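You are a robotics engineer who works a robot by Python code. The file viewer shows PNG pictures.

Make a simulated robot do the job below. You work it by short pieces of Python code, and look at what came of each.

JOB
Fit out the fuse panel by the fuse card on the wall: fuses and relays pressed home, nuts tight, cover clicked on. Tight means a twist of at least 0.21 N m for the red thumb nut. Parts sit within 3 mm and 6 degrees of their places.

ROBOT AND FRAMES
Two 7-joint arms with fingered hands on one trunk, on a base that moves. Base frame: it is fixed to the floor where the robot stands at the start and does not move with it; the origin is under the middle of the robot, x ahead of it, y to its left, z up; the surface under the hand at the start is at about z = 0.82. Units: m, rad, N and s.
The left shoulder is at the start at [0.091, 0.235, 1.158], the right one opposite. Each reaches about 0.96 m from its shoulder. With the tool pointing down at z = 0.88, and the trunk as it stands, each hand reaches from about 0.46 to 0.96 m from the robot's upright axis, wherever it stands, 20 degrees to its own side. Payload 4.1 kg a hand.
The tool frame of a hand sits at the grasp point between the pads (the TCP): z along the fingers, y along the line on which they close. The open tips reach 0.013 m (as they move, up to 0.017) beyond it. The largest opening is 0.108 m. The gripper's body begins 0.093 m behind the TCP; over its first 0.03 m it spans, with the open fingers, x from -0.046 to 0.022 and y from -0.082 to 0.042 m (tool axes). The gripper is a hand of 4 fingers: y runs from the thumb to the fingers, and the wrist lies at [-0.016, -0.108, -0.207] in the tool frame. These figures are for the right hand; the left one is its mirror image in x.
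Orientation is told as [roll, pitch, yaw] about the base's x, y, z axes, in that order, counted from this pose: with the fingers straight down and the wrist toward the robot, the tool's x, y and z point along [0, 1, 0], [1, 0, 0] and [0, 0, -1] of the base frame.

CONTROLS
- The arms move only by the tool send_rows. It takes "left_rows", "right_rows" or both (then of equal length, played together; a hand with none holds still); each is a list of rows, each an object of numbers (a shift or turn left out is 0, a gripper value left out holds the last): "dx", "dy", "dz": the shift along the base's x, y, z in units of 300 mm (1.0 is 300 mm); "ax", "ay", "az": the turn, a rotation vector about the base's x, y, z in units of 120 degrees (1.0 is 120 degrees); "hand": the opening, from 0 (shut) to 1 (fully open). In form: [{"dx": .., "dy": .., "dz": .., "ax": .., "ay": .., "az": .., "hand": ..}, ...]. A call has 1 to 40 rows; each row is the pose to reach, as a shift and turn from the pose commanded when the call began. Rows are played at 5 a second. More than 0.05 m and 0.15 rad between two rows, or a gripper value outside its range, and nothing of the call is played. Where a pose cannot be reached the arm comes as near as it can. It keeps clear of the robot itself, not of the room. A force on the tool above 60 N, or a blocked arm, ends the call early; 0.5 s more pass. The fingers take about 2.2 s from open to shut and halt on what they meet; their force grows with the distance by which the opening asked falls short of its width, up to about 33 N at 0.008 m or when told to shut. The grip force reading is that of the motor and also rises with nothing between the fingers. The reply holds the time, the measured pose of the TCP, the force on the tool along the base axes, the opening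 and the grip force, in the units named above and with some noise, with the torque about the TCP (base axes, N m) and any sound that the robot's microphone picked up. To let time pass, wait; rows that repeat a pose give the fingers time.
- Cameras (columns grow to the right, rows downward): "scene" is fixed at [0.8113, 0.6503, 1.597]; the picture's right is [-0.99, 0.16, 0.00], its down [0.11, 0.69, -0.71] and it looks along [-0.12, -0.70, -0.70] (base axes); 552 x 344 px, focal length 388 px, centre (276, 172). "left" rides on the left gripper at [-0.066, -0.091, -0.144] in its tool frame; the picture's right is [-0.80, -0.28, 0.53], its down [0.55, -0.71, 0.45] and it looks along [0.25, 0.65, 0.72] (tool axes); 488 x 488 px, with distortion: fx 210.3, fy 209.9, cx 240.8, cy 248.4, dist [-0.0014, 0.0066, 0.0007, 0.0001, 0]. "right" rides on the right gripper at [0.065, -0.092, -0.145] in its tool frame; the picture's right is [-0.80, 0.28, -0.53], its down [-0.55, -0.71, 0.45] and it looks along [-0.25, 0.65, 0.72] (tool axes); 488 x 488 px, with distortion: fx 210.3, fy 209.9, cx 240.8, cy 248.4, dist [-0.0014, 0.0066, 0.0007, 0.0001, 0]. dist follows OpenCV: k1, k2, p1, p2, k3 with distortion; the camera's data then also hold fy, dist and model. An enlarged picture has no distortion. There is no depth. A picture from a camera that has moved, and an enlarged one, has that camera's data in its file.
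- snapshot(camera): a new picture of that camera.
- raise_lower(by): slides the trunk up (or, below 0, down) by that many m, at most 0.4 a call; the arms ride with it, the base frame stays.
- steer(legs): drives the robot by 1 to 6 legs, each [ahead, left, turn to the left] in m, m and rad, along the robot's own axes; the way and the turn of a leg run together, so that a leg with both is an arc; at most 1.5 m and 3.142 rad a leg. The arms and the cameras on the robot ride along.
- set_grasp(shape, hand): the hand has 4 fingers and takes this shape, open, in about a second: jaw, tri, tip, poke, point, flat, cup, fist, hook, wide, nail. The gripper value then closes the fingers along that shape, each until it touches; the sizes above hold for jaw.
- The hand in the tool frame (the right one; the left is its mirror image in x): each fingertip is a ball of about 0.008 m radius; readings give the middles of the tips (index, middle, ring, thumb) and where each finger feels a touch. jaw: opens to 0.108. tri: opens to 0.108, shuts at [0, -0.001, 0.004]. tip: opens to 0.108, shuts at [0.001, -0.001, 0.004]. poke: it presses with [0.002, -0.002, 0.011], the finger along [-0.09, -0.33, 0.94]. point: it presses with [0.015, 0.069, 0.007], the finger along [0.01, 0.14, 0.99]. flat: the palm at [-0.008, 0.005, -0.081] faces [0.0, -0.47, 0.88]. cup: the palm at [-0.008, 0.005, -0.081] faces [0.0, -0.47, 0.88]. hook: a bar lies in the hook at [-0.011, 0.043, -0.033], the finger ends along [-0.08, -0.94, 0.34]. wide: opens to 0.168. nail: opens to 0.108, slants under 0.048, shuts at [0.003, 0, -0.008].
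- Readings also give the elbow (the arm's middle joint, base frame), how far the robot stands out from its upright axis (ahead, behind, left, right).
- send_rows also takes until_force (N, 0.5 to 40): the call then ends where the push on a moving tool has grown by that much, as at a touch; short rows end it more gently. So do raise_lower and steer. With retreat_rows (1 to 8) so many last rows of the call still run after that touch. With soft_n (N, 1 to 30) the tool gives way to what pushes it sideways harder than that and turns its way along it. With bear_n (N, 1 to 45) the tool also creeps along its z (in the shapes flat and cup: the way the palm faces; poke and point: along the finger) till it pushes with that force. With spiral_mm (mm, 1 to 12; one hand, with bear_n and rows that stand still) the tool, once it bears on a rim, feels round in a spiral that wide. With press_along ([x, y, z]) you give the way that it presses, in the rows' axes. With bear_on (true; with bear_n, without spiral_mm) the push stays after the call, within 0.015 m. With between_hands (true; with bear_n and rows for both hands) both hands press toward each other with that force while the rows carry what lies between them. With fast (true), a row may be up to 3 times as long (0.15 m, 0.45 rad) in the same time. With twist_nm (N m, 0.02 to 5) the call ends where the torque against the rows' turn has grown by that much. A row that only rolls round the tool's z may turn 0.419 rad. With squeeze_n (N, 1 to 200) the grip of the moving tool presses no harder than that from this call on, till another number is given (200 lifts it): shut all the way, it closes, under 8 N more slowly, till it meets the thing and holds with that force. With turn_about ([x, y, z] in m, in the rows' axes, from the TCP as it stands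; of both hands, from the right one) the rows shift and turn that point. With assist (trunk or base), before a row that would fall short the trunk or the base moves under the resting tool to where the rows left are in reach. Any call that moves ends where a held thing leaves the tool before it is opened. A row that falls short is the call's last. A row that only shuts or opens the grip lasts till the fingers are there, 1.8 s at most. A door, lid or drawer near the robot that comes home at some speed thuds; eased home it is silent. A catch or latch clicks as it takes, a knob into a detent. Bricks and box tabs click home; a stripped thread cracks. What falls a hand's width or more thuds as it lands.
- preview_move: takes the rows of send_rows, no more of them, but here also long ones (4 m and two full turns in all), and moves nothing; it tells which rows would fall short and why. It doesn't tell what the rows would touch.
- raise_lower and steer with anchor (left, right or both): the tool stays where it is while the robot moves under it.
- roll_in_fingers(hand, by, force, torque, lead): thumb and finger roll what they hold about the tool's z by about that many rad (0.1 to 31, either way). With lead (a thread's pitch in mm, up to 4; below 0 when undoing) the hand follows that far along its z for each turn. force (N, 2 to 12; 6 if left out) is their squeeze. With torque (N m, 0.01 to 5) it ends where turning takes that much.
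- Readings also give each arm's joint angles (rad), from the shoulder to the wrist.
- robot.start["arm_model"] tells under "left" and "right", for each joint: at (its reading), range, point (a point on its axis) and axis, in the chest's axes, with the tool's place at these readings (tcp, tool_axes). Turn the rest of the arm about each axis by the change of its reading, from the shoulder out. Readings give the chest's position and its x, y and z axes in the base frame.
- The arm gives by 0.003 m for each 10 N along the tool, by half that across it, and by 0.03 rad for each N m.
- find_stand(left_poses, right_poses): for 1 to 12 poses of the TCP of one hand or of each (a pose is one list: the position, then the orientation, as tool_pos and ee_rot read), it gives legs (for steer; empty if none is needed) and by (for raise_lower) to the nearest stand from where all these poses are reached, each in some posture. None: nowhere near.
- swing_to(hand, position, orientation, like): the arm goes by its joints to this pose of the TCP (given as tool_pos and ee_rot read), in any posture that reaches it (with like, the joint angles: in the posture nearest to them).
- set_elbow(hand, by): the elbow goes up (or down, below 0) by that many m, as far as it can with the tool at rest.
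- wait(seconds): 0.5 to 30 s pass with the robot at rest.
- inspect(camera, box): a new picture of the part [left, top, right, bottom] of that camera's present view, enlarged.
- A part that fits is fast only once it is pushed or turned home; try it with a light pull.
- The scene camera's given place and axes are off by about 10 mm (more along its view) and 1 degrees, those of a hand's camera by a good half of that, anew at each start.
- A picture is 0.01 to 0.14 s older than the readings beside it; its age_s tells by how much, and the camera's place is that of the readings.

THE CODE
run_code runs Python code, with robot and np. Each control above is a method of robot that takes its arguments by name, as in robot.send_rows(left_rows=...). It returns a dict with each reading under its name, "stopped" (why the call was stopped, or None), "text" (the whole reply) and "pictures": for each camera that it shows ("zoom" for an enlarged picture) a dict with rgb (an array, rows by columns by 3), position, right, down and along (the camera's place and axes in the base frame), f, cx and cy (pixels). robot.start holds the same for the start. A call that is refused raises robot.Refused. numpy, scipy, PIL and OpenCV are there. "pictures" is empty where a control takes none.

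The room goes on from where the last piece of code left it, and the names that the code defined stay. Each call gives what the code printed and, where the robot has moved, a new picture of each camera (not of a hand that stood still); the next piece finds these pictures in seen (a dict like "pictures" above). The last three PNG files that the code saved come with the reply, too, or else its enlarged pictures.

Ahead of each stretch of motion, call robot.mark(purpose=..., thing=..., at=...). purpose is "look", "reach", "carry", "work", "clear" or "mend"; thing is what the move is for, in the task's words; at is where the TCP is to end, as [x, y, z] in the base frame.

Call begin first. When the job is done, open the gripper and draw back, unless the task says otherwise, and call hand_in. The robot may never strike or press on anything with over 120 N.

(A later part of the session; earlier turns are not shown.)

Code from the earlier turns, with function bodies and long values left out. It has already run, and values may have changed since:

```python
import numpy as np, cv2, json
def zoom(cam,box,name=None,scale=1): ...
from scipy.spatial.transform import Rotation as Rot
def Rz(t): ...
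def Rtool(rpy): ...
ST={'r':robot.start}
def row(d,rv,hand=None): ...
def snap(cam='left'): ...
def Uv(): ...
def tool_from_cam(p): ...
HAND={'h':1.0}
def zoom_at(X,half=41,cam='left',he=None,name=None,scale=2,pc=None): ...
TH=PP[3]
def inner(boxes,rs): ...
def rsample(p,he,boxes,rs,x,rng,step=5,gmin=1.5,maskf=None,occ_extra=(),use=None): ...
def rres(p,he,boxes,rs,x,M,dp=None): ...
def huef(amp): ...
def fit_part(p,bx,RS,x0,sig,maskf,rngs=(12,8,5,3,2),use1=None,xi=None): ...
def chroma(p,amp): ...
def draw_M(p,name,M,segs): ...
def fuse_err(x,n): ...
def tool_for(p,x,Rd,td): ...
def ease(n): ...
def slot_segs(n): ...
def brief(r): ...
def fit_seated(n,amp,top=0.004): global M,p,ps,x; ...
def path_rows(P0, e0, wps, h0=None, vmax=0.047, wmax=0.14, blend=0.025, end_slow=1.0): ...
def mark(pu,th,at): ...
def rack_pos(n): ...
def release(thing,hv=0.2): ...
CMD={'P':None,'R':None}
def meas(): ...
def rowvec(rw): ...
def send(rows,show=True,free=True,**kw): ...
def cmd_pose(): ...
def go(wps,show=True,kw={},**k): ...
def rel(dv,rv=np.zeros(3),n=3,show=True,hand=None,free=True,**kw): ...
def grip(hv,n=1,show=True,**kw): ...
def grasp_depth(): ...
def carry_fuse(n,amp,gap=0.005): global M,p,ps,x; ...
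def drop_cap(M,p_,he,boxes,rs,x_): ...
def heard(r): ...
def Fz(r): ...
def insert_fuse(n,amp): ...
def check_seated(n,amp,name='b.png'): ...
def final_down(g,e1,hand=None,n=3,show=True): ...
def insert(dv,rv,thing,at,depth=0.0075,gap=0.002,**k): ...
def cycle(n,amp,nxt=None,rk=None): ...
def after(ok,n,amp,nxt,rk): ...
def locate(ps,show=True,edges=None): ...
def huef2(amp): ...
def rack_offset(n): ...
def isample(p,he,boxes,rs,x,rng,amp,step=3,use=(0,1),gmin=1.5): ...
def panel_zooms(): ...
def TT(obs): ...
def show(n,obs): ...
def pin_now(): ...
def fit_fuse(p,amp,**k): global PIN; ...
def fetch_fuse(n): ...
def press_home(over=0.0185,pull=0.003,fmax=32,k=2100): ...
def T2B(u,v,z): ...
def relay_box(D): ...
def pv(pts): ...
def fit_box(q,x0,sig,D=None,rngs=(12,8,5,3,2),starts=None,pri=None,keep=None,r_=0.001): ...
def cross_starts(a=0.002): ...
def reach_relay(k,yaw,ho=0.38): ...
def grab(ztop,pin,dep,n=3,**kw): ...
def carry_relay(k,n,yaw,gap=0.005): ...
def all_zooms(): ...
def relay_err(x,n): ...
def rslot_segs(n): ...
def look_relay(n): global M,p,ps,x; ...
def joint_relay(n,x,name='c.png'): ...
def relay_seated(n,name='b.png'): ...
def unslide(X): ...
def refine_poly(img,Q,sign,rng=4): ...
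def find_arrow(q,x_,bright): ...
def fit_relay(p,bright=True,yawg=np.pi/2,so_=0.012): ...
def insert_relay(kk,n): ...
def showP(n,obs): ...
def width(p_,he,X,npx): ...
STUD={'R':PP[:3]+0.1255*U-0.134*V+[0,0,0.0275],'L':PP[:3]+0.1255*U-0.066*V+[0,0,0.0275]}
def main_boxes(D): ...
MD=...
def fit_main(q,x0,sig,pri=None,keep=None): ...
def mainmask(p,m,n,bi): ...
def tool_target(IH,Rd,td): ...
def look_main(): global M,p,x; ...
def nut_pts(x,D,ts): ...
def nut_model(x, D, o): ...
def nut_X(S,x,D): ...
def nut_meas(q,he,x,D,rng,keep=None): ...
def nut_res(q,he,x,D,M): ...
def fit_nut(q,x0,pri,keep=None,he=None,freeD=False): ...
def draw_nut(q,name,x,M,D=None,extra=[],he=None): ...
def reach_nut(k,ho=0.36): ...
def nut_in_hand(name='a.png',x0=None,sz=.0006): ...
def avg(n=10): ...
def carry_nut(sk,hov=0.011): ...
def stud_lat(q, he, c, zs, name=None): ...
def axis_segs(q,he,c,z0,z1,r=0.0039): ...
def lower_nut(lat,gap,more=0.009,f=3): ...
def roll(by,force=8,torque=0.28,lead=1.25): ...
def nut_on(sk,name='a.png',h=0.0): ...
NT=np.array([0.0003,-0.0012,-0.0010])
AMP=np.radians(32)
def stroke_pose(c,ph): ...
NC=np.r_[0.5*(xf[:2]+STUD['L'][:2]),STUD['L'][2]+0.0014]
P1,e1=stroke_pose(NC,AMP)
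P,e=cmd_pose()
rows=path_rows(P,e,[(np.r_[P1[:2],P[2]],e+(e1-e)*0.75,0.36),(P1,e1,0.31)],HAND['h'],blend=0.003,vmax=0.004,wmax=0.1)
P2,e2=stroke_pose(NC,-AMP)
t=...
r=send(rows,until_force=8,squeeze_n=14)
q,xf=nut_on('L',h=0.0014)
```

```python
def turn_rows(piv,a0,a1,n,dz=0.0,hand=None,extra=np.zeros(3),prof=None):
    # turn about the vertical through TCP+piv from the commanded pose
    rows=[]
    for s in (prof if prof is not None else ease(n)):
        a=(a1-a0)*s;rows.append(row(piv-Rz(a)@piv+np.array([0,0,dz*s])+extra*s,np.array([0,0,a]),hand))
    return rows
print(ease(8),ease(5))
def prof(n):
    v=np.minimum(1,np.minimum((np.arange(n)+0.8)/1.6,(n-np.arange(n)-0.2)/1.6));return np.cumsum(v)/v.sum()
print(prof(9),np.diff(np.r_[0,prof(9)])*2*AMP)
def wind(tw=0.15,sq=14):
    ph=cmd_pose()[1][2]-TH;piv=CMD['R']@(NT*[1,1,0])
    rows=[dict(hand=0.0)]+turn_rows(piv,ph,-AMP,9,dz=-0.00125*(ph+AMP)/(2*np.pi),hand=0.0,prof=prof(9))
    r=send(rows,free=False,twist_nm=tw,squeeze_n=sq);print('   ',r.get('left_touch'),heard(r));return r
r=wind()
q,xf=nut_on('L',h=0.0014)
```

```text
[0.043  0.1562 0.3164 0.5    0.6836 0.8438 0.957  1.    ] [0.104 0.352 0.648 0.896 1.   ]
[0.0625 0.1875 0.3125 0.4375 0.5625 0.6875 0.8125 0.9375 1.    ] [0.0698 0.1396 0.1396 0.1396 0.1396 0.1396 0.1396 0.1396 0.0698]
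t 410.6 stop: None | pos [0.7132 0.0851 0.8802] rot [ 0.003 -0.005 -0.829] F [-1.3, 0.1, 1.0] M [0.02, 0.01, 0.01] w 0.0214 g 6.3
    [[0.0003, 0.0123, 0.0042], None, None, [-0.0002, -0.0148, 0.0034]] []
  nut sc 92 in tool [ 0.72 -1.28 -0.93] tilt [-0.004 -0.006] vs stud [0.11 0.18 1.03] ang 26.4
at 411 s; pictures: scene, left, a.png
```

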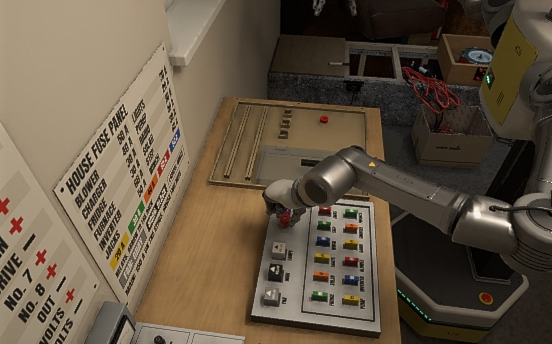

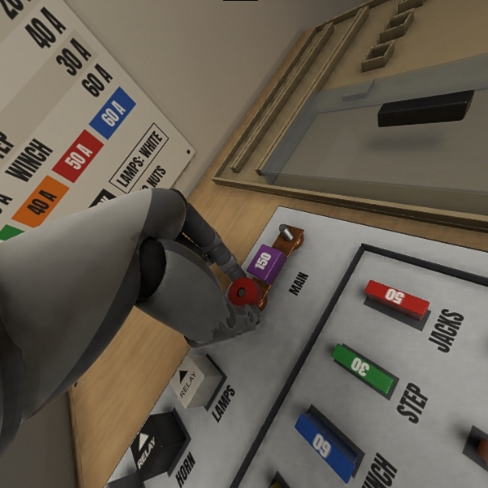

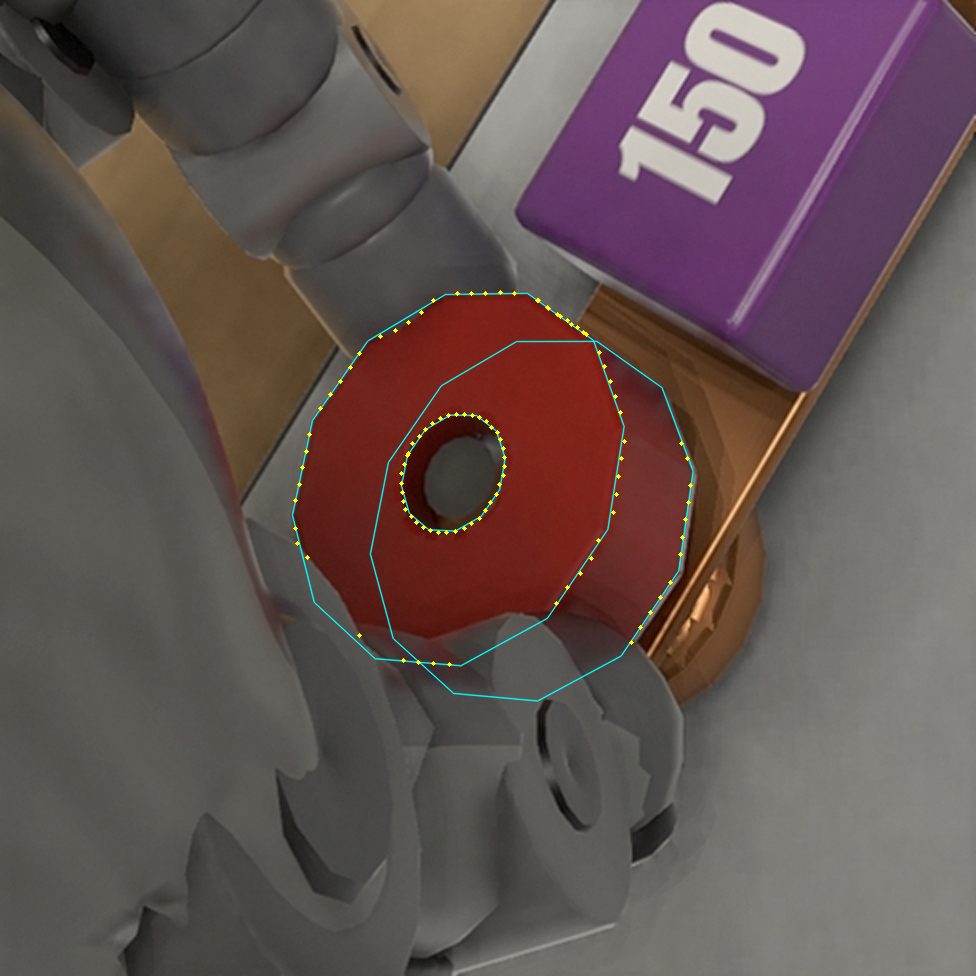

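```python
COR={'d':np.zeros(3)}
def back(ho=0.31):
    ph=cmd_pose()[1][2]-TH;piv=CMD['R']@(NT*[1,1,0])
    rows=[dict(hand=ho)]+turn_rows(piv,ph,AMP,9,hand=ho,extra=COR['d'],prof=prof(9));COR['d']=np.zeros(3)
    return send(rows,show=False,free=False)
def look_nut(sk,name='a.png'):
    pc=snap();Pt,Rt=tool_from_cam(pc);c=Pt+Rt@NT;q=zoom_at(c+[0,0,-0.005],41,pc=pc);x0=np.r_[c,0,0,0]
    sc,xf,Mf,D=fit_nut(q,x0,lambda y:(y[:5]-x0[:5])/np.array([.002,.002,.002,.01,.01]))
    draw_nut(q,name,xf,Mf,D);t=xf[:3];nt=(t-Pt)@Rt
    print('  nut sc %.0f'%sc,'in tool',np.round(nt*1000,2),'h %.2f'%((t-STUD[sk])[2]*1000),'ang %.1f'%np.degrees((xf[5]-TH+np.pi/12)%(np.pi/6)),'w',ST['r']['left_gripper_width'],ST['r'].get('left_touch'))
    return q,xf,sc,Rt@(nt-NT)
def strokes(sk,n):
    for i in range(n):
        back();q,xf,sc,err=look_nut(sk)
        assert sc>70 and np.abs(err).max()<0.003,'off centre'
        COR['d']=0.5*err
        r=wind()
        if r['stopped'] or heard(r):print(r['stopped'],heard(r));return r
    return r
r=strokes('L',4)
q,xf=nut_on('L',h=0.0,name='b.png')
```

```text
nut sc 113 in tool [ 0.14 -2.43 -1.23] h 1.95 ang 25.7 w 0.0334 None
t 416.9 stop: None | pos [0.7141 0.0847 0.8803] rot [-0.003 -0.004 -0.833] F [1.5, 0.2, 0.2] M [0.02, -0.04, 0.02] w 0.0208 g 13.8
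    [[-0.0015, 0.013, 0.0035], None, None, [0.0001, -0.0145, 0.0033]] []
  nut sc 113 in tool [ 1.14 -1.54  0.47] h 1.12 ang 19.3 w 0.0327 None
t 423.2 stop: None | pos [0.7133 0.0844 0.8812] rot [ 0.001 -0.007 -0.831] F [1.9, -0.3, 1.1] M [-0.01, 0.0, 0.03] w 0.019 g 14.0
    [[-0.0011, 0.0122, 0.0048], None, None, [0.0005, -0.0129, 0.0031]] []
  nut sc 119 in tool [-0.51 -1.36 -1.44] h 1.20 ang 15.4 w 0.032 None
t 429.6 stop: None | pos [0.7129 0.0842 0.8794] rot [ 0.    -0.001 -0.833] F [2.0, 2.6, -1.2] M [-0.01, -0.03, -0.02] w 0.021 g 13.8
    [[0.0013, 0.0138, 0.0051], None, None, [0.0, -0.0138, 0.0031]] []
  nut sc 112 in tool [ 0.09 -2.04 -1.3 ] h 1.93 ang 19.0 w 0.033 None
t 435.8 stop: None | pos [0.7135 0.0853 0.8803] rot [-0.001 -0.009 -0.831] F [2.1, 1.0, 1.0] M [0.01, 0.02, 0.04] w 0.023 g 14.4
    [[-0.0016, 0.0131, 0.0039], None, None, [0.0022, -0.0143, 0.002]] []
  nut sc 86 in tool [ 0.97 -0.24  0.24] tilt [-0.014 -0.004] vs stud [-0.41  0.37 -0.51] ang 13.8
at 436 s; pictures: scene, a.png, b.png
```

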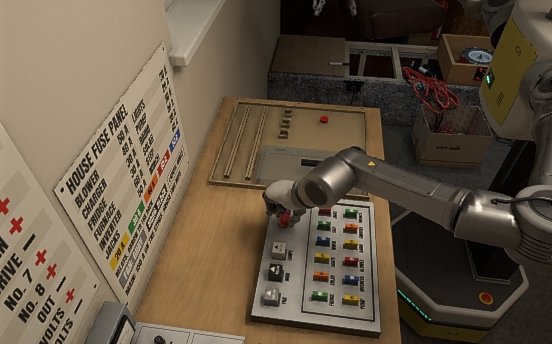

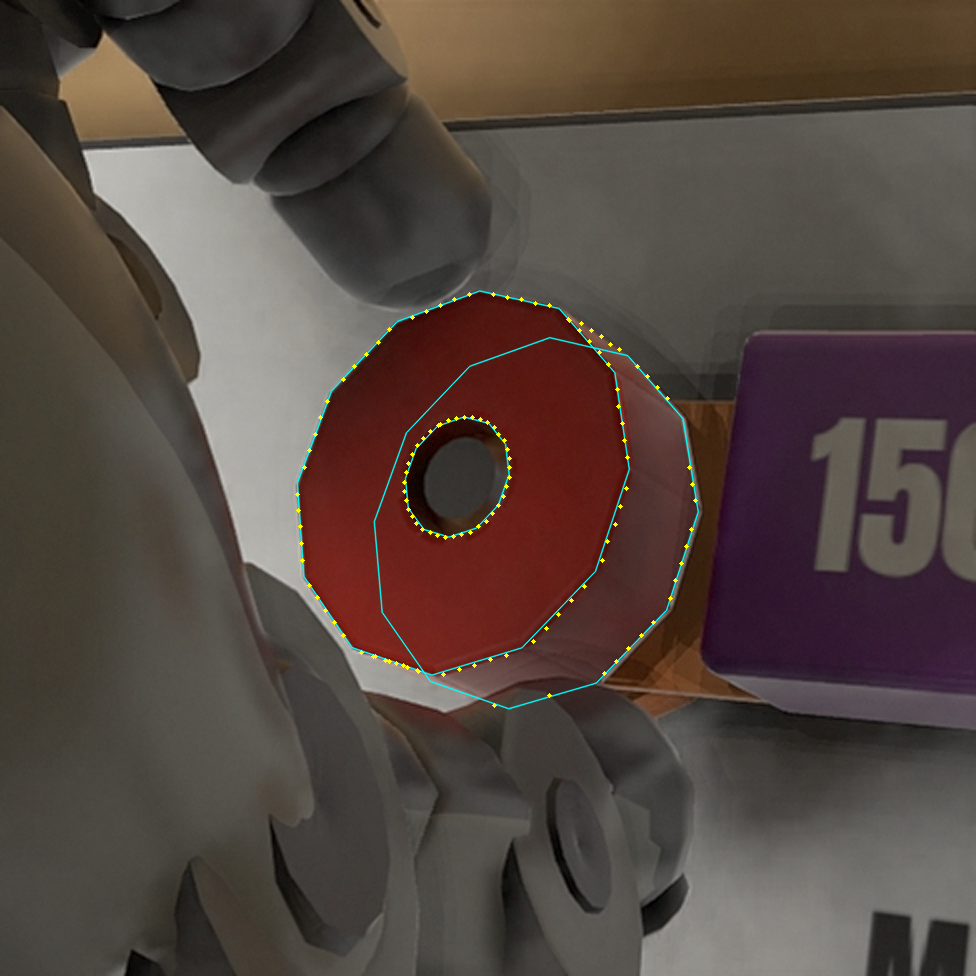

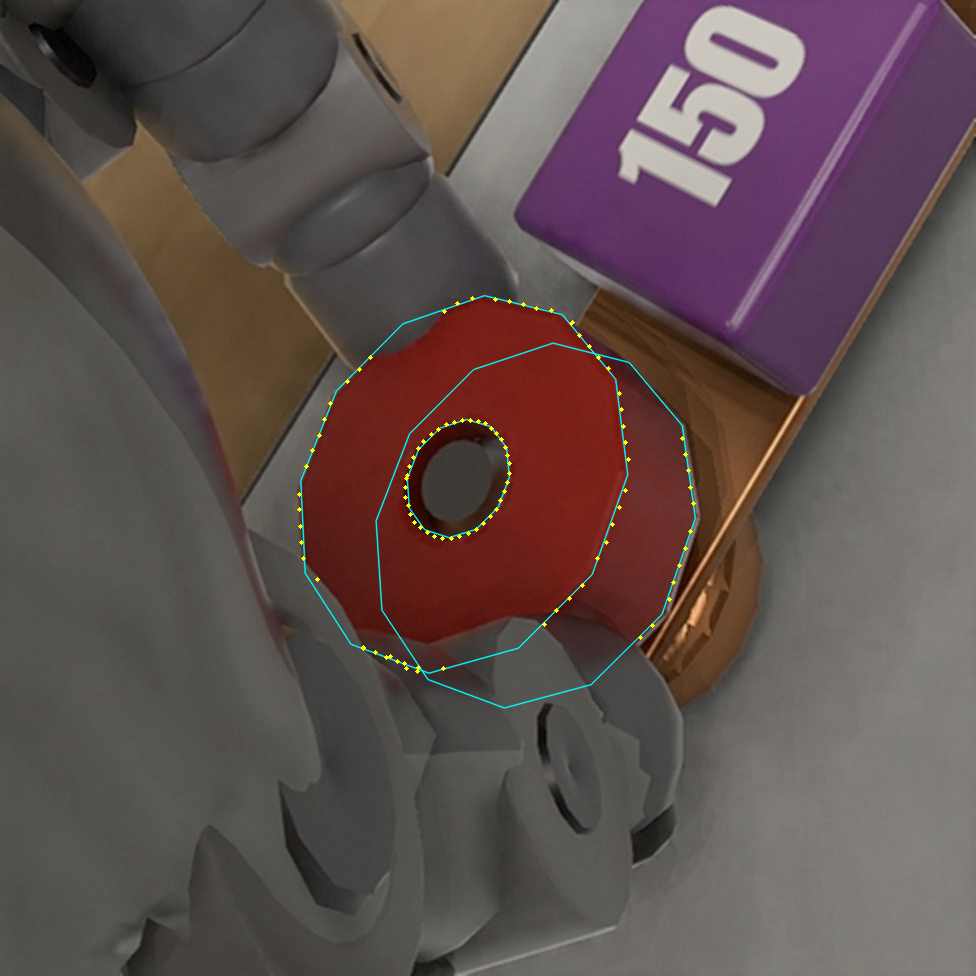

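```python
NT[2]=-0.0016;COR['d']+=[0,0,-0.0007]
r=strokes('L',7)
q,xf=nut_on('L',h=-0.001,name='b.png')
```

```text
nut sc 109 in tool [ 1.13 -1.3  -2.29] h 1.67 ang 14.7 w 0.0348 None
t 442.3 stop: None | pos [0.712  0.0844 0.8782] rot [-0.003 -0.003 -0.831] F [0.0, -0.9, 0.4] M [-0.03, 0.03, 0.03] w 0.0227 g 14.2
    [[-0.0001, 0.0133, 0.0044], None, None, [0.0001, -0.0133, 0.0032]] []
  nut sc 111 in tool [ 0.31 -1.   -1.39] h 0.44 ang 14.3 w 0.034 None
t 448.7 stop: None | pos [0.7126 0.0856 0.8774] rot [-0.001 -0.005 -0.832] F [-0.2, -0.2, -0.3] M [0.03, -0.03, 0.04] w 0.0218 g 14.2
    [[0.0007, 0.0136, 0.0044], None, None, [-0.0011, -0.0143, 0.0031]] []
  nut sc 113 in tool [-0.09 -1.12 -1.35] h -0.65 ang 20.4 w 0.0344 None
t 454.9 stop: None | pos [0.7129 0.0849 0.8784] rot [ 0.    -0.007 -0.831] F [3.7, 2.0, 0.0] M [-0.01, -0.05, 0.0] w 0.0215 g 14.6
    [[-0.001, 0.0136, 0.004], None, None, [0.0019, -0.0136, 0.0027]] []
  nut sc 117 in tool [ 0.09 -1.19 -1.4 ] h 1.16 ang 14.9 w 0.0347 None
t 461.1 stop: None | pos [0.7142 0.0859 0.8769] rot [-0.002 -0.009 -0.835] F [3.4, 1.4, 0.4] M [0.01, -0.04, -0.01] w 0.021 g 13.8
    [[-0.0011, 0.0116, 0.004], None, None, [0.0, -0.0133, 0.0042]] []
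  nut sc 111 in tool [ 0.2  -1.56 -2.21] h 1.06 ang 13.4 w 0.0334 None
t 467.5 stop: None | pos [0.714  0.0854 0.8777] rot [-0.003 -0.006 -0.833] F [0.0, 0.2, 0.0] M [0.01, 0.02, 0.09] w 0.023 g 6.0
    [[0.0016, 0.0143, 0.0032], None, None, [-0.0007, -0.0144, 0.003]] []
  nut sc 113 in tool [ 0.15 -1.   -1.54] h 0.26 ang 19.2 w 0.0359 None
t 474.0 stop: None | pos [0.7123 0.0855 0.8773] rot [-0.003 -0.008 -0.835] F [3.4, 1.9, 0.3] M [-0.04, -0.05, 0.0] w 0.0225 g 14.1
    [[-0.0011, 0.0132, 0.0039], None, None, [0.0018, -0.0141, 0.0023]] []
  nut sc 113 in tool [ 0.85 -0.54 -1.8 ] h -0.16 ang 13.5 w 0.0359 None
t 480.9 stop: None | pos [0.7119 0.0859 0.8769] rot [ 0.    -0.003 -0.836] F [1.9, -0.3, 0.3] M [-0.01, -0.01, 0.0] w 0.0218 g 13.9
    [[0.0007, 0.013, 0.0039], None, None, [0.0005, -0.0135, 0.0026]] []
  nut sc 86 in tool [ 0.62 -0.03 -1.83] tilt [-0.01  -0.009] vs stud [-0.19  0.06 -0.66] ang 13.3
at 481 s; pictures: scene, a.png, b.png
```

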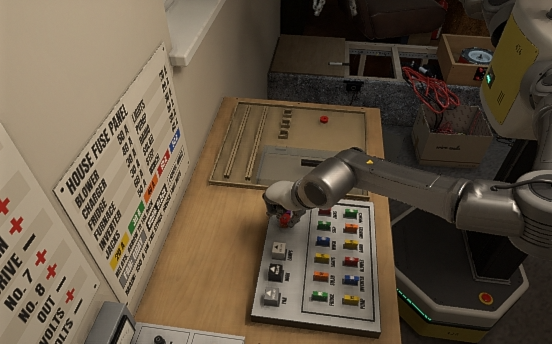

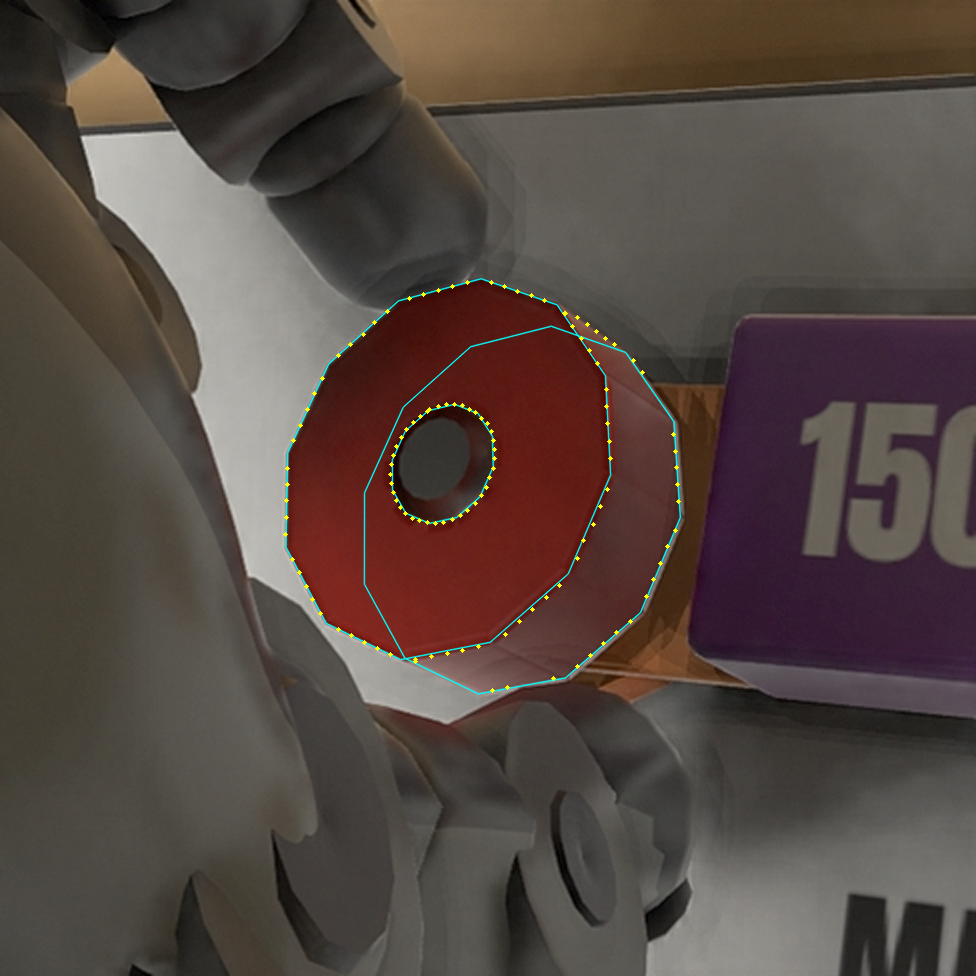

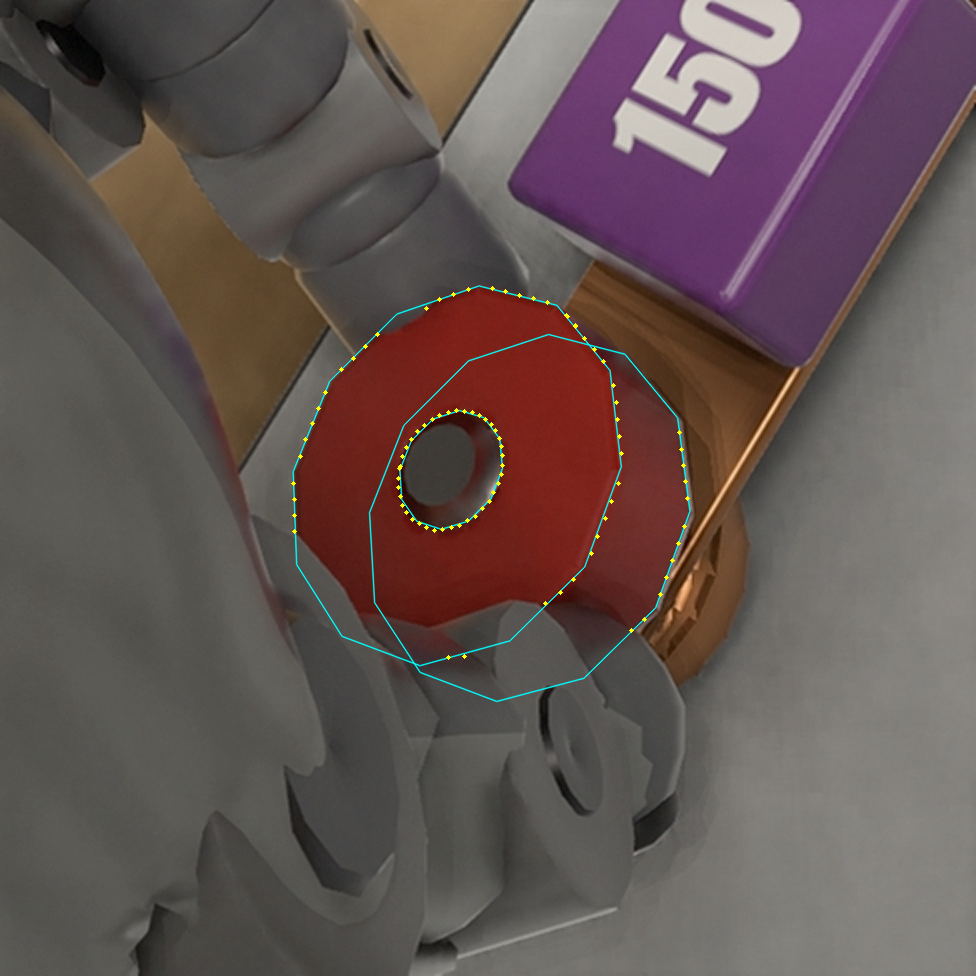

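```python
r=strokes('L',6)
q,xf=nut_on('L',h=-0.002,name='b.png')
q3=zoom_at(STUD['L']+[0,0,-0.005],20,cam='scene',name='c.png')
```

```text
nut sc 109 in tool [ 0.26 -2.45 -1.7 ] h -1.35 ang 12.1 w 0.0322 None
t 487.0 stop: None | pos [0.7134 0.0847 0.876 ] rot [-0.003 -0.011 -0.831] F [3.8, 2.1, -0.5] M [0.0, 0.04, 0.06] w 0.0218 g 13.5
    [[-0.0018, 0.0136, 0.0038], None, None, [-0.0008, -0.0153, 0.0027]] []
  nut sc 109 in tool [ 0.44 -1.32 -1.98] h -0.63 ang 10.8 w 0.0337 None
t 493.5 stop: None | pos [0.7136 0.0853 0.8761] rot [-0.001 -0.007 -0.827] F [0.5, 0.8, -0.5] M [0.0, -0.03, 0.01] w 0.0223 g 14.1
    [[0.0003, 0.0121, 0.0045], None, None, [0.0007, -0.0126, 0.0029]] []
  nut sc 105 in tool [ 0.13 -0.77 -1.26] h -1.61 ang 8.6 w 0.0338 None
t 500.0 stop: None | pos [0.7137 0.0858 0.8771] rot [-0.001 -0.005 -0.833] F [2.2, 1.6, 0.4] M [-0.01, -0.05, 0.03] w 0.02 g 14.0
    [[-0.0001, 0.0128, 0.0058], None, None, [-0.001, -0.0132, 0.003]] []
  nut sc 107 in tool [ 0.21 -1.2  -1.62] h -1.07 ang 7.7 w 0.0324 None
t 506.4 stop: None | pos [0.714  0.0856 0.8766] rot [-0.003 -0.007 -0.828] F [1.4, -2.2, -0.4] M [-0.03, -0.07, 0.03] w 0.0212 g 14.4
    [[-0.0005, 0.013, 0.0041], None, None, [0.0012, -0.0138, 0.0025]] []
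  nut sc 112 in tool [ 0.15 -2.25 -1.65] h -1.70 ang 0.6 w 0.0353 None
t 512.9 stop: None | pos [0.7142 0.0853 0.8772] rot [ 0.    -0.002 -0.831] F [2.4, -0.9, 0.2] M [-0.02, -0.02, 0.01] w 0.0214 g 13.6
    [[0.0005, 0.0122, 0.004], None, None, [0.0, -0.0134, 0.0027]] []
  nut sc 113 in tool [-0.   -1.21 -1.54] h -1.32 ang 30.0 w 0.0346 None
t 519.1 stop: None | pos [0.7131 0.0852 0.8761] rot [-0.003 -0.005 -0.828] F [-0.4, 1.9, 1.5] M [-0.01, -0.03, 0.04] w 0.0241 g 6.8
    [[0.0012, 0.013, 0.0039], None, None, [0.0001, -0.0137, 0.0034]] []
  nut sc 81 in tool [ 1.48 -0.46 -1.16] tilt [-0.004 -0.007] vs stud [-0.24  0.53 -1.96] ang 10.7
at 519 s; pictures: scene, a.png, b.png, c.png
```

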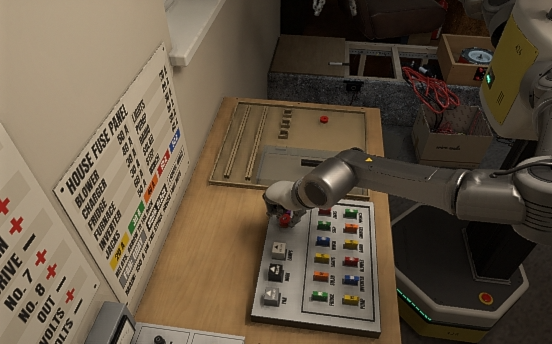

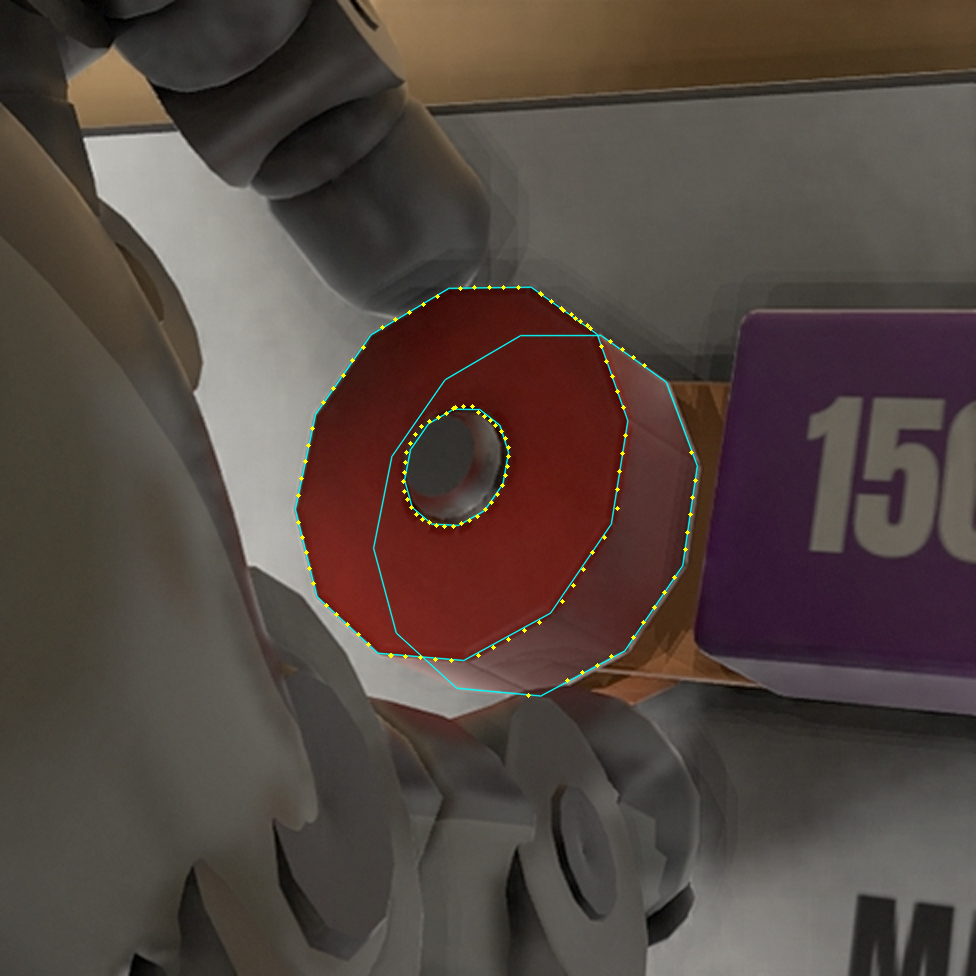

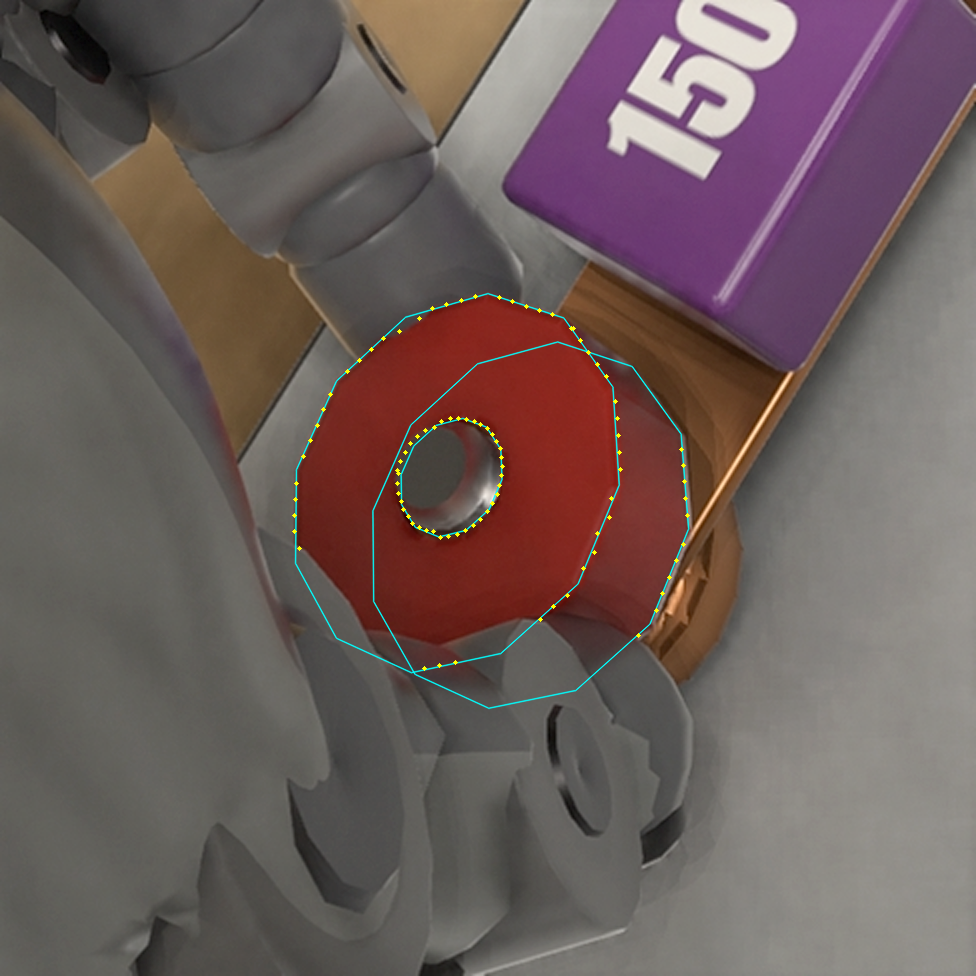

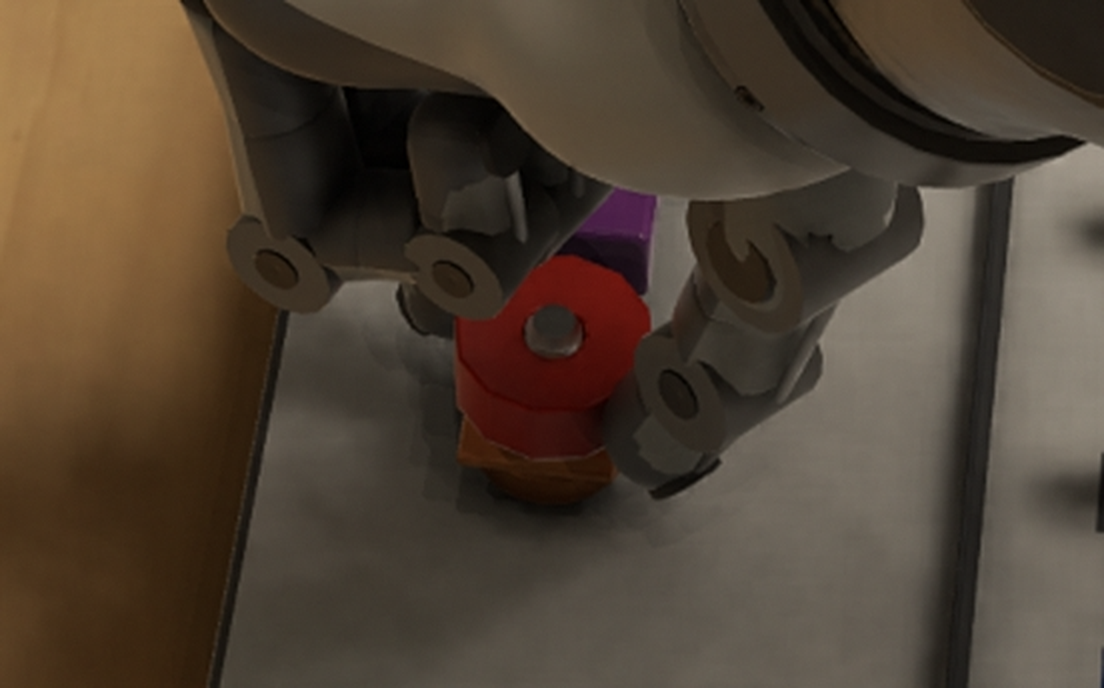

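```python
r=strokes('L',3)
q,xf=nut_on('L',h=-0.002,name='b.png')
q3=zoom_at(STUD['L']+[0,0,-0.005],20,cam='scene',name='c.png')
```

```text
nut sc 104 in tool [ 0.23 -1.6  -1.76] h -1.51 ang 10.0 w 0.0339 None
t 525.5 stop: None | pos [0.7133 0.0846 0.8753] rot [-0.006 -0.007 -0.827] F [0.8, 0.7, 1.0] M [0.0, 0.0, -0.01] w 0.0244 g 6.3
    [[-0.0015, 0.0132, 0.0042], None, None, [0.0019, -0.015, 0.0025]] []
  nut sc 102 in tool [ 0.31 -1.75 -1.74] h -1.55 ang 3.3 w 0.0349 None
t 532.3 stop: None | pos [0.7129 0.0857 0.8748] rot [-0.001 -0.01  -0.833] F [-0.2, -0.4, -0.3] M [0.0, -0.03, 0.05] w 0.0221 g 14.4
    [[-0.0001, 0.0124, 0.0042], None, None, [-0.0002, -0.0137, 0.0029]] []
  nut sc 99 in tool [-0.26 -0.64 -1.25] h -2.25 ang 2.4 w 0.0342 None
t 538.9 stop: None | pos [0.7132 0.0856 0.8753] rot [ 0.    -0.008 -0.835] F [0.9, 0.1, -0.9] M [0.0, 0.02, 0.07] w 0.0223 g 6.3
    [[0.0003, 0.0123, 0.0043], None, None, [-0.0003, -0.0142, 0.0033]] []
  nut sc 73 in tool [ 1.07 -0.46 -0.66] tilt [-0.001 -0.014] vs stud [-0.35  1.43 -3.48] ang 10.7
at 539 s; pictures: scene, a.png, b.png, c.png
```

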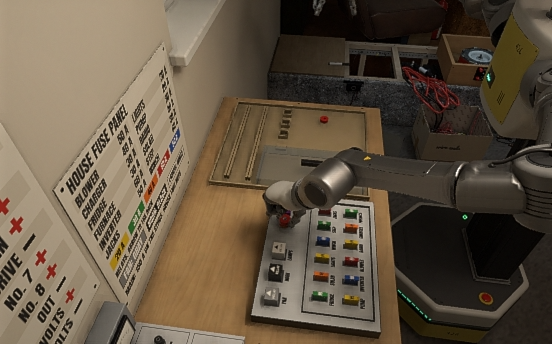

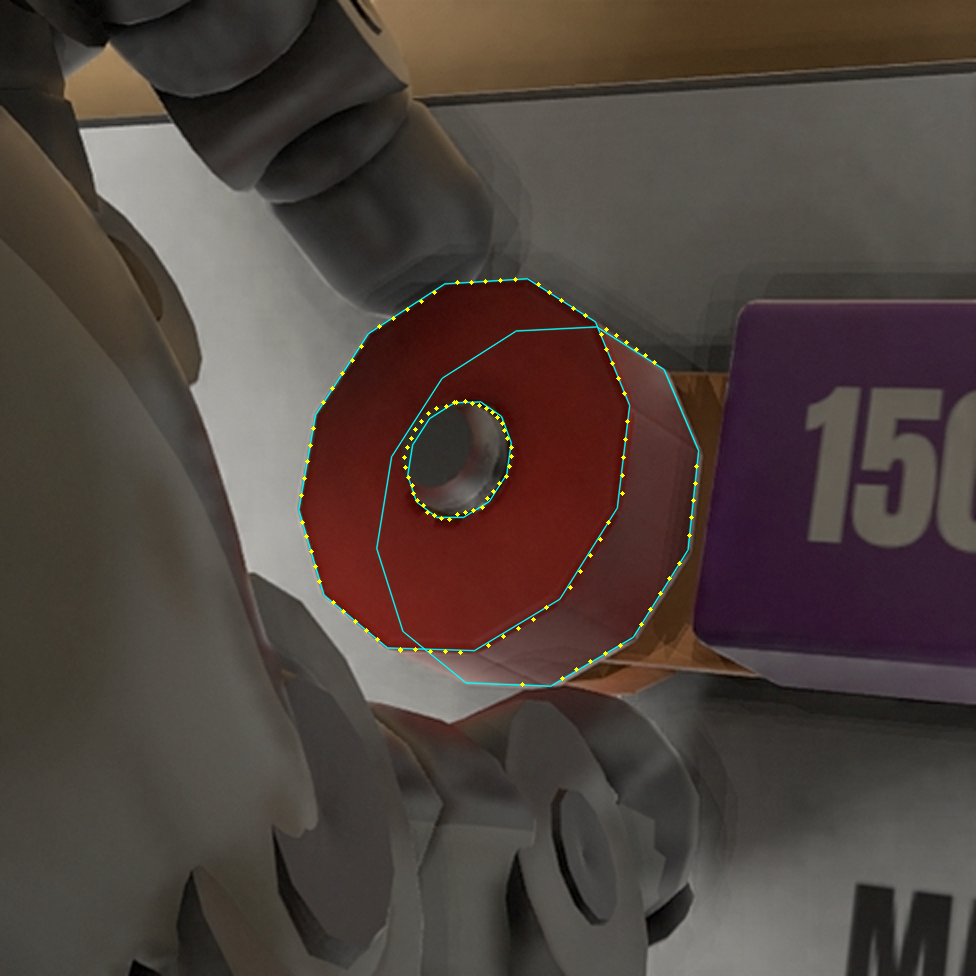

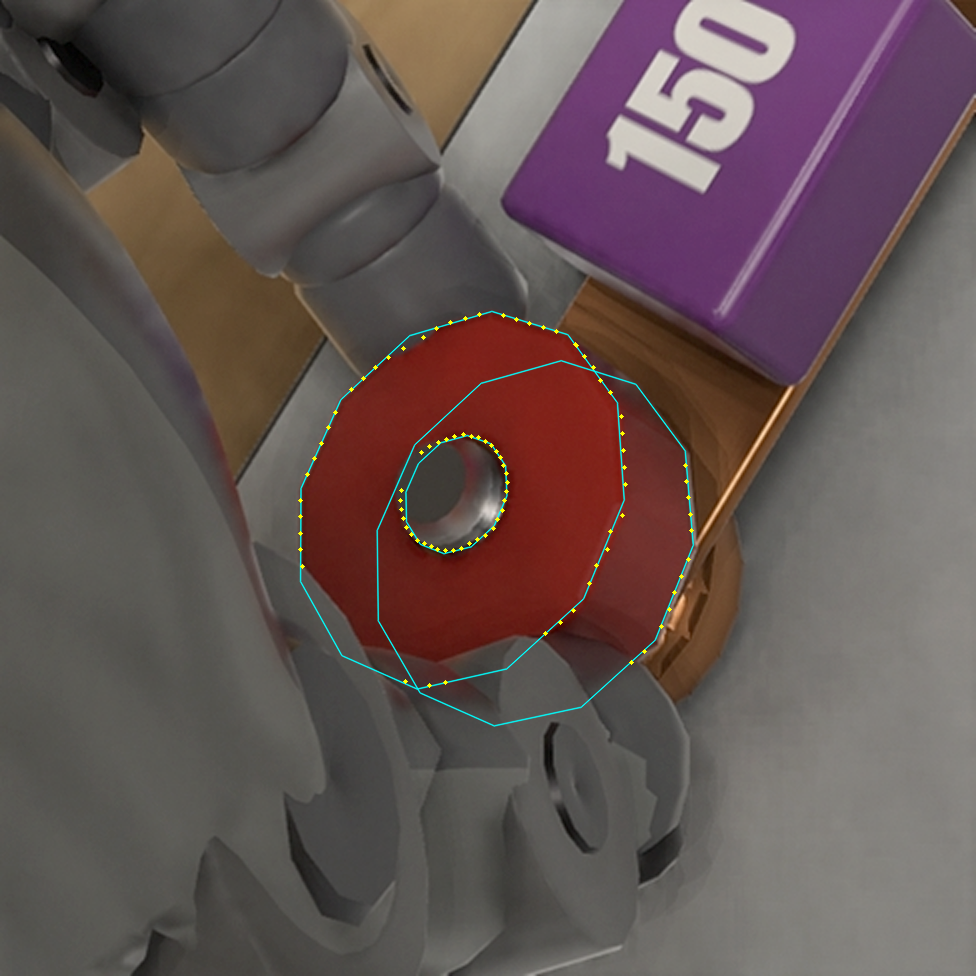

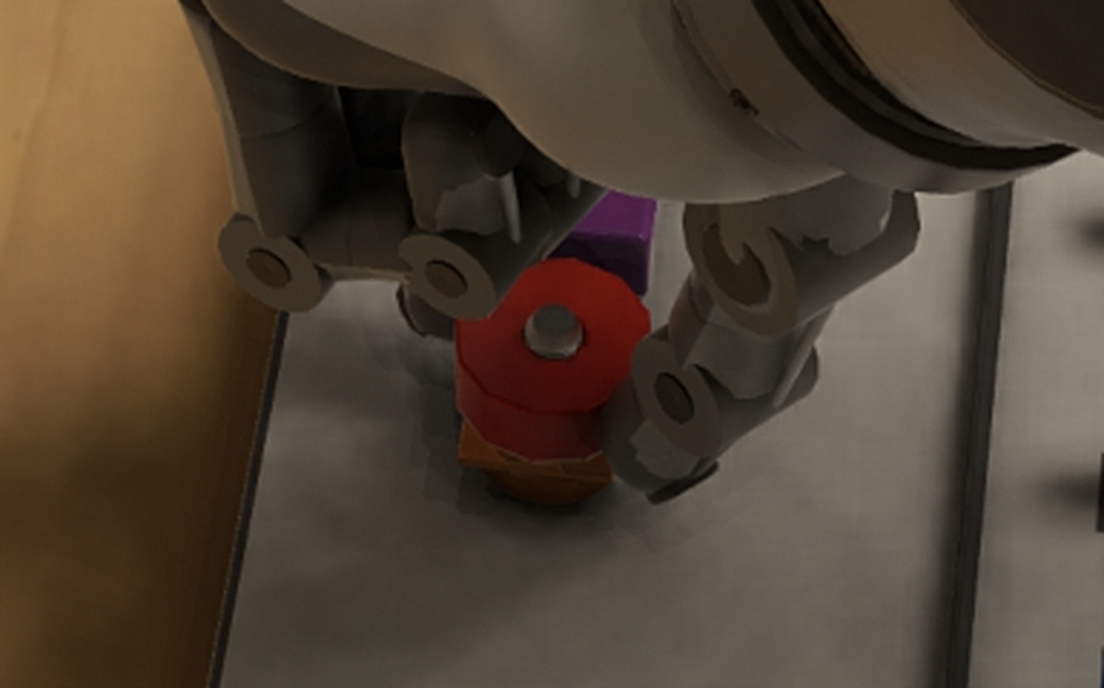

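```python
def strokes(sk,n):
    for i in range(n):
        back();q,xf,sc,err=look_nut(sk)
        assert sc>65 and np.abs(err).max()<0.003,'off centre'
        COR['d']=0.5*err
        r=wind()
        if r['stopped'] or heard(r) or r['left_moment'][2]>0.1:print(r['stopped'],heard(r));return r
    return r
r=strokes('L',3)
q,xf=nut_on('L',h=-0.003,name='b.png')
q3=zoom_at(STUD['L']+[0,0,-0.005],20,cam='scene',name='c.png')
```

```text
nut sc 97 in tool [ 1.17 -1.31 -0.65] h -2.36 ang 10.1 w 0.032 None
t 545.5 stop: stopped in row 10 (left hand): the torque grew by the amount asked; the commanded pose is now the measured one | pos [0.7138 0.0863 0.8746] rot [-0.006 -0.01  -0.804] F [-1.3, -0.1, -0.2] M [-0.02, -0.03, 0.13] w 0.0223 g 13.3
    [[-0.0005, 0.0131, 0.0043], None, None, [0.0008, -0.0128, 0.0028]] []
stopped in row 10 (left hand): the torque grew by the amount asked; the commanded pose is now the measured one []
  nut sc 71 in tool [ 0.43 -0.6  -1.49] tilt [-0.006 -0.006] vs stud [ 0.48  0.62 -2.16] ang 8.5
at 545 s; pictures: scene, a.png, b.png, c.png
```

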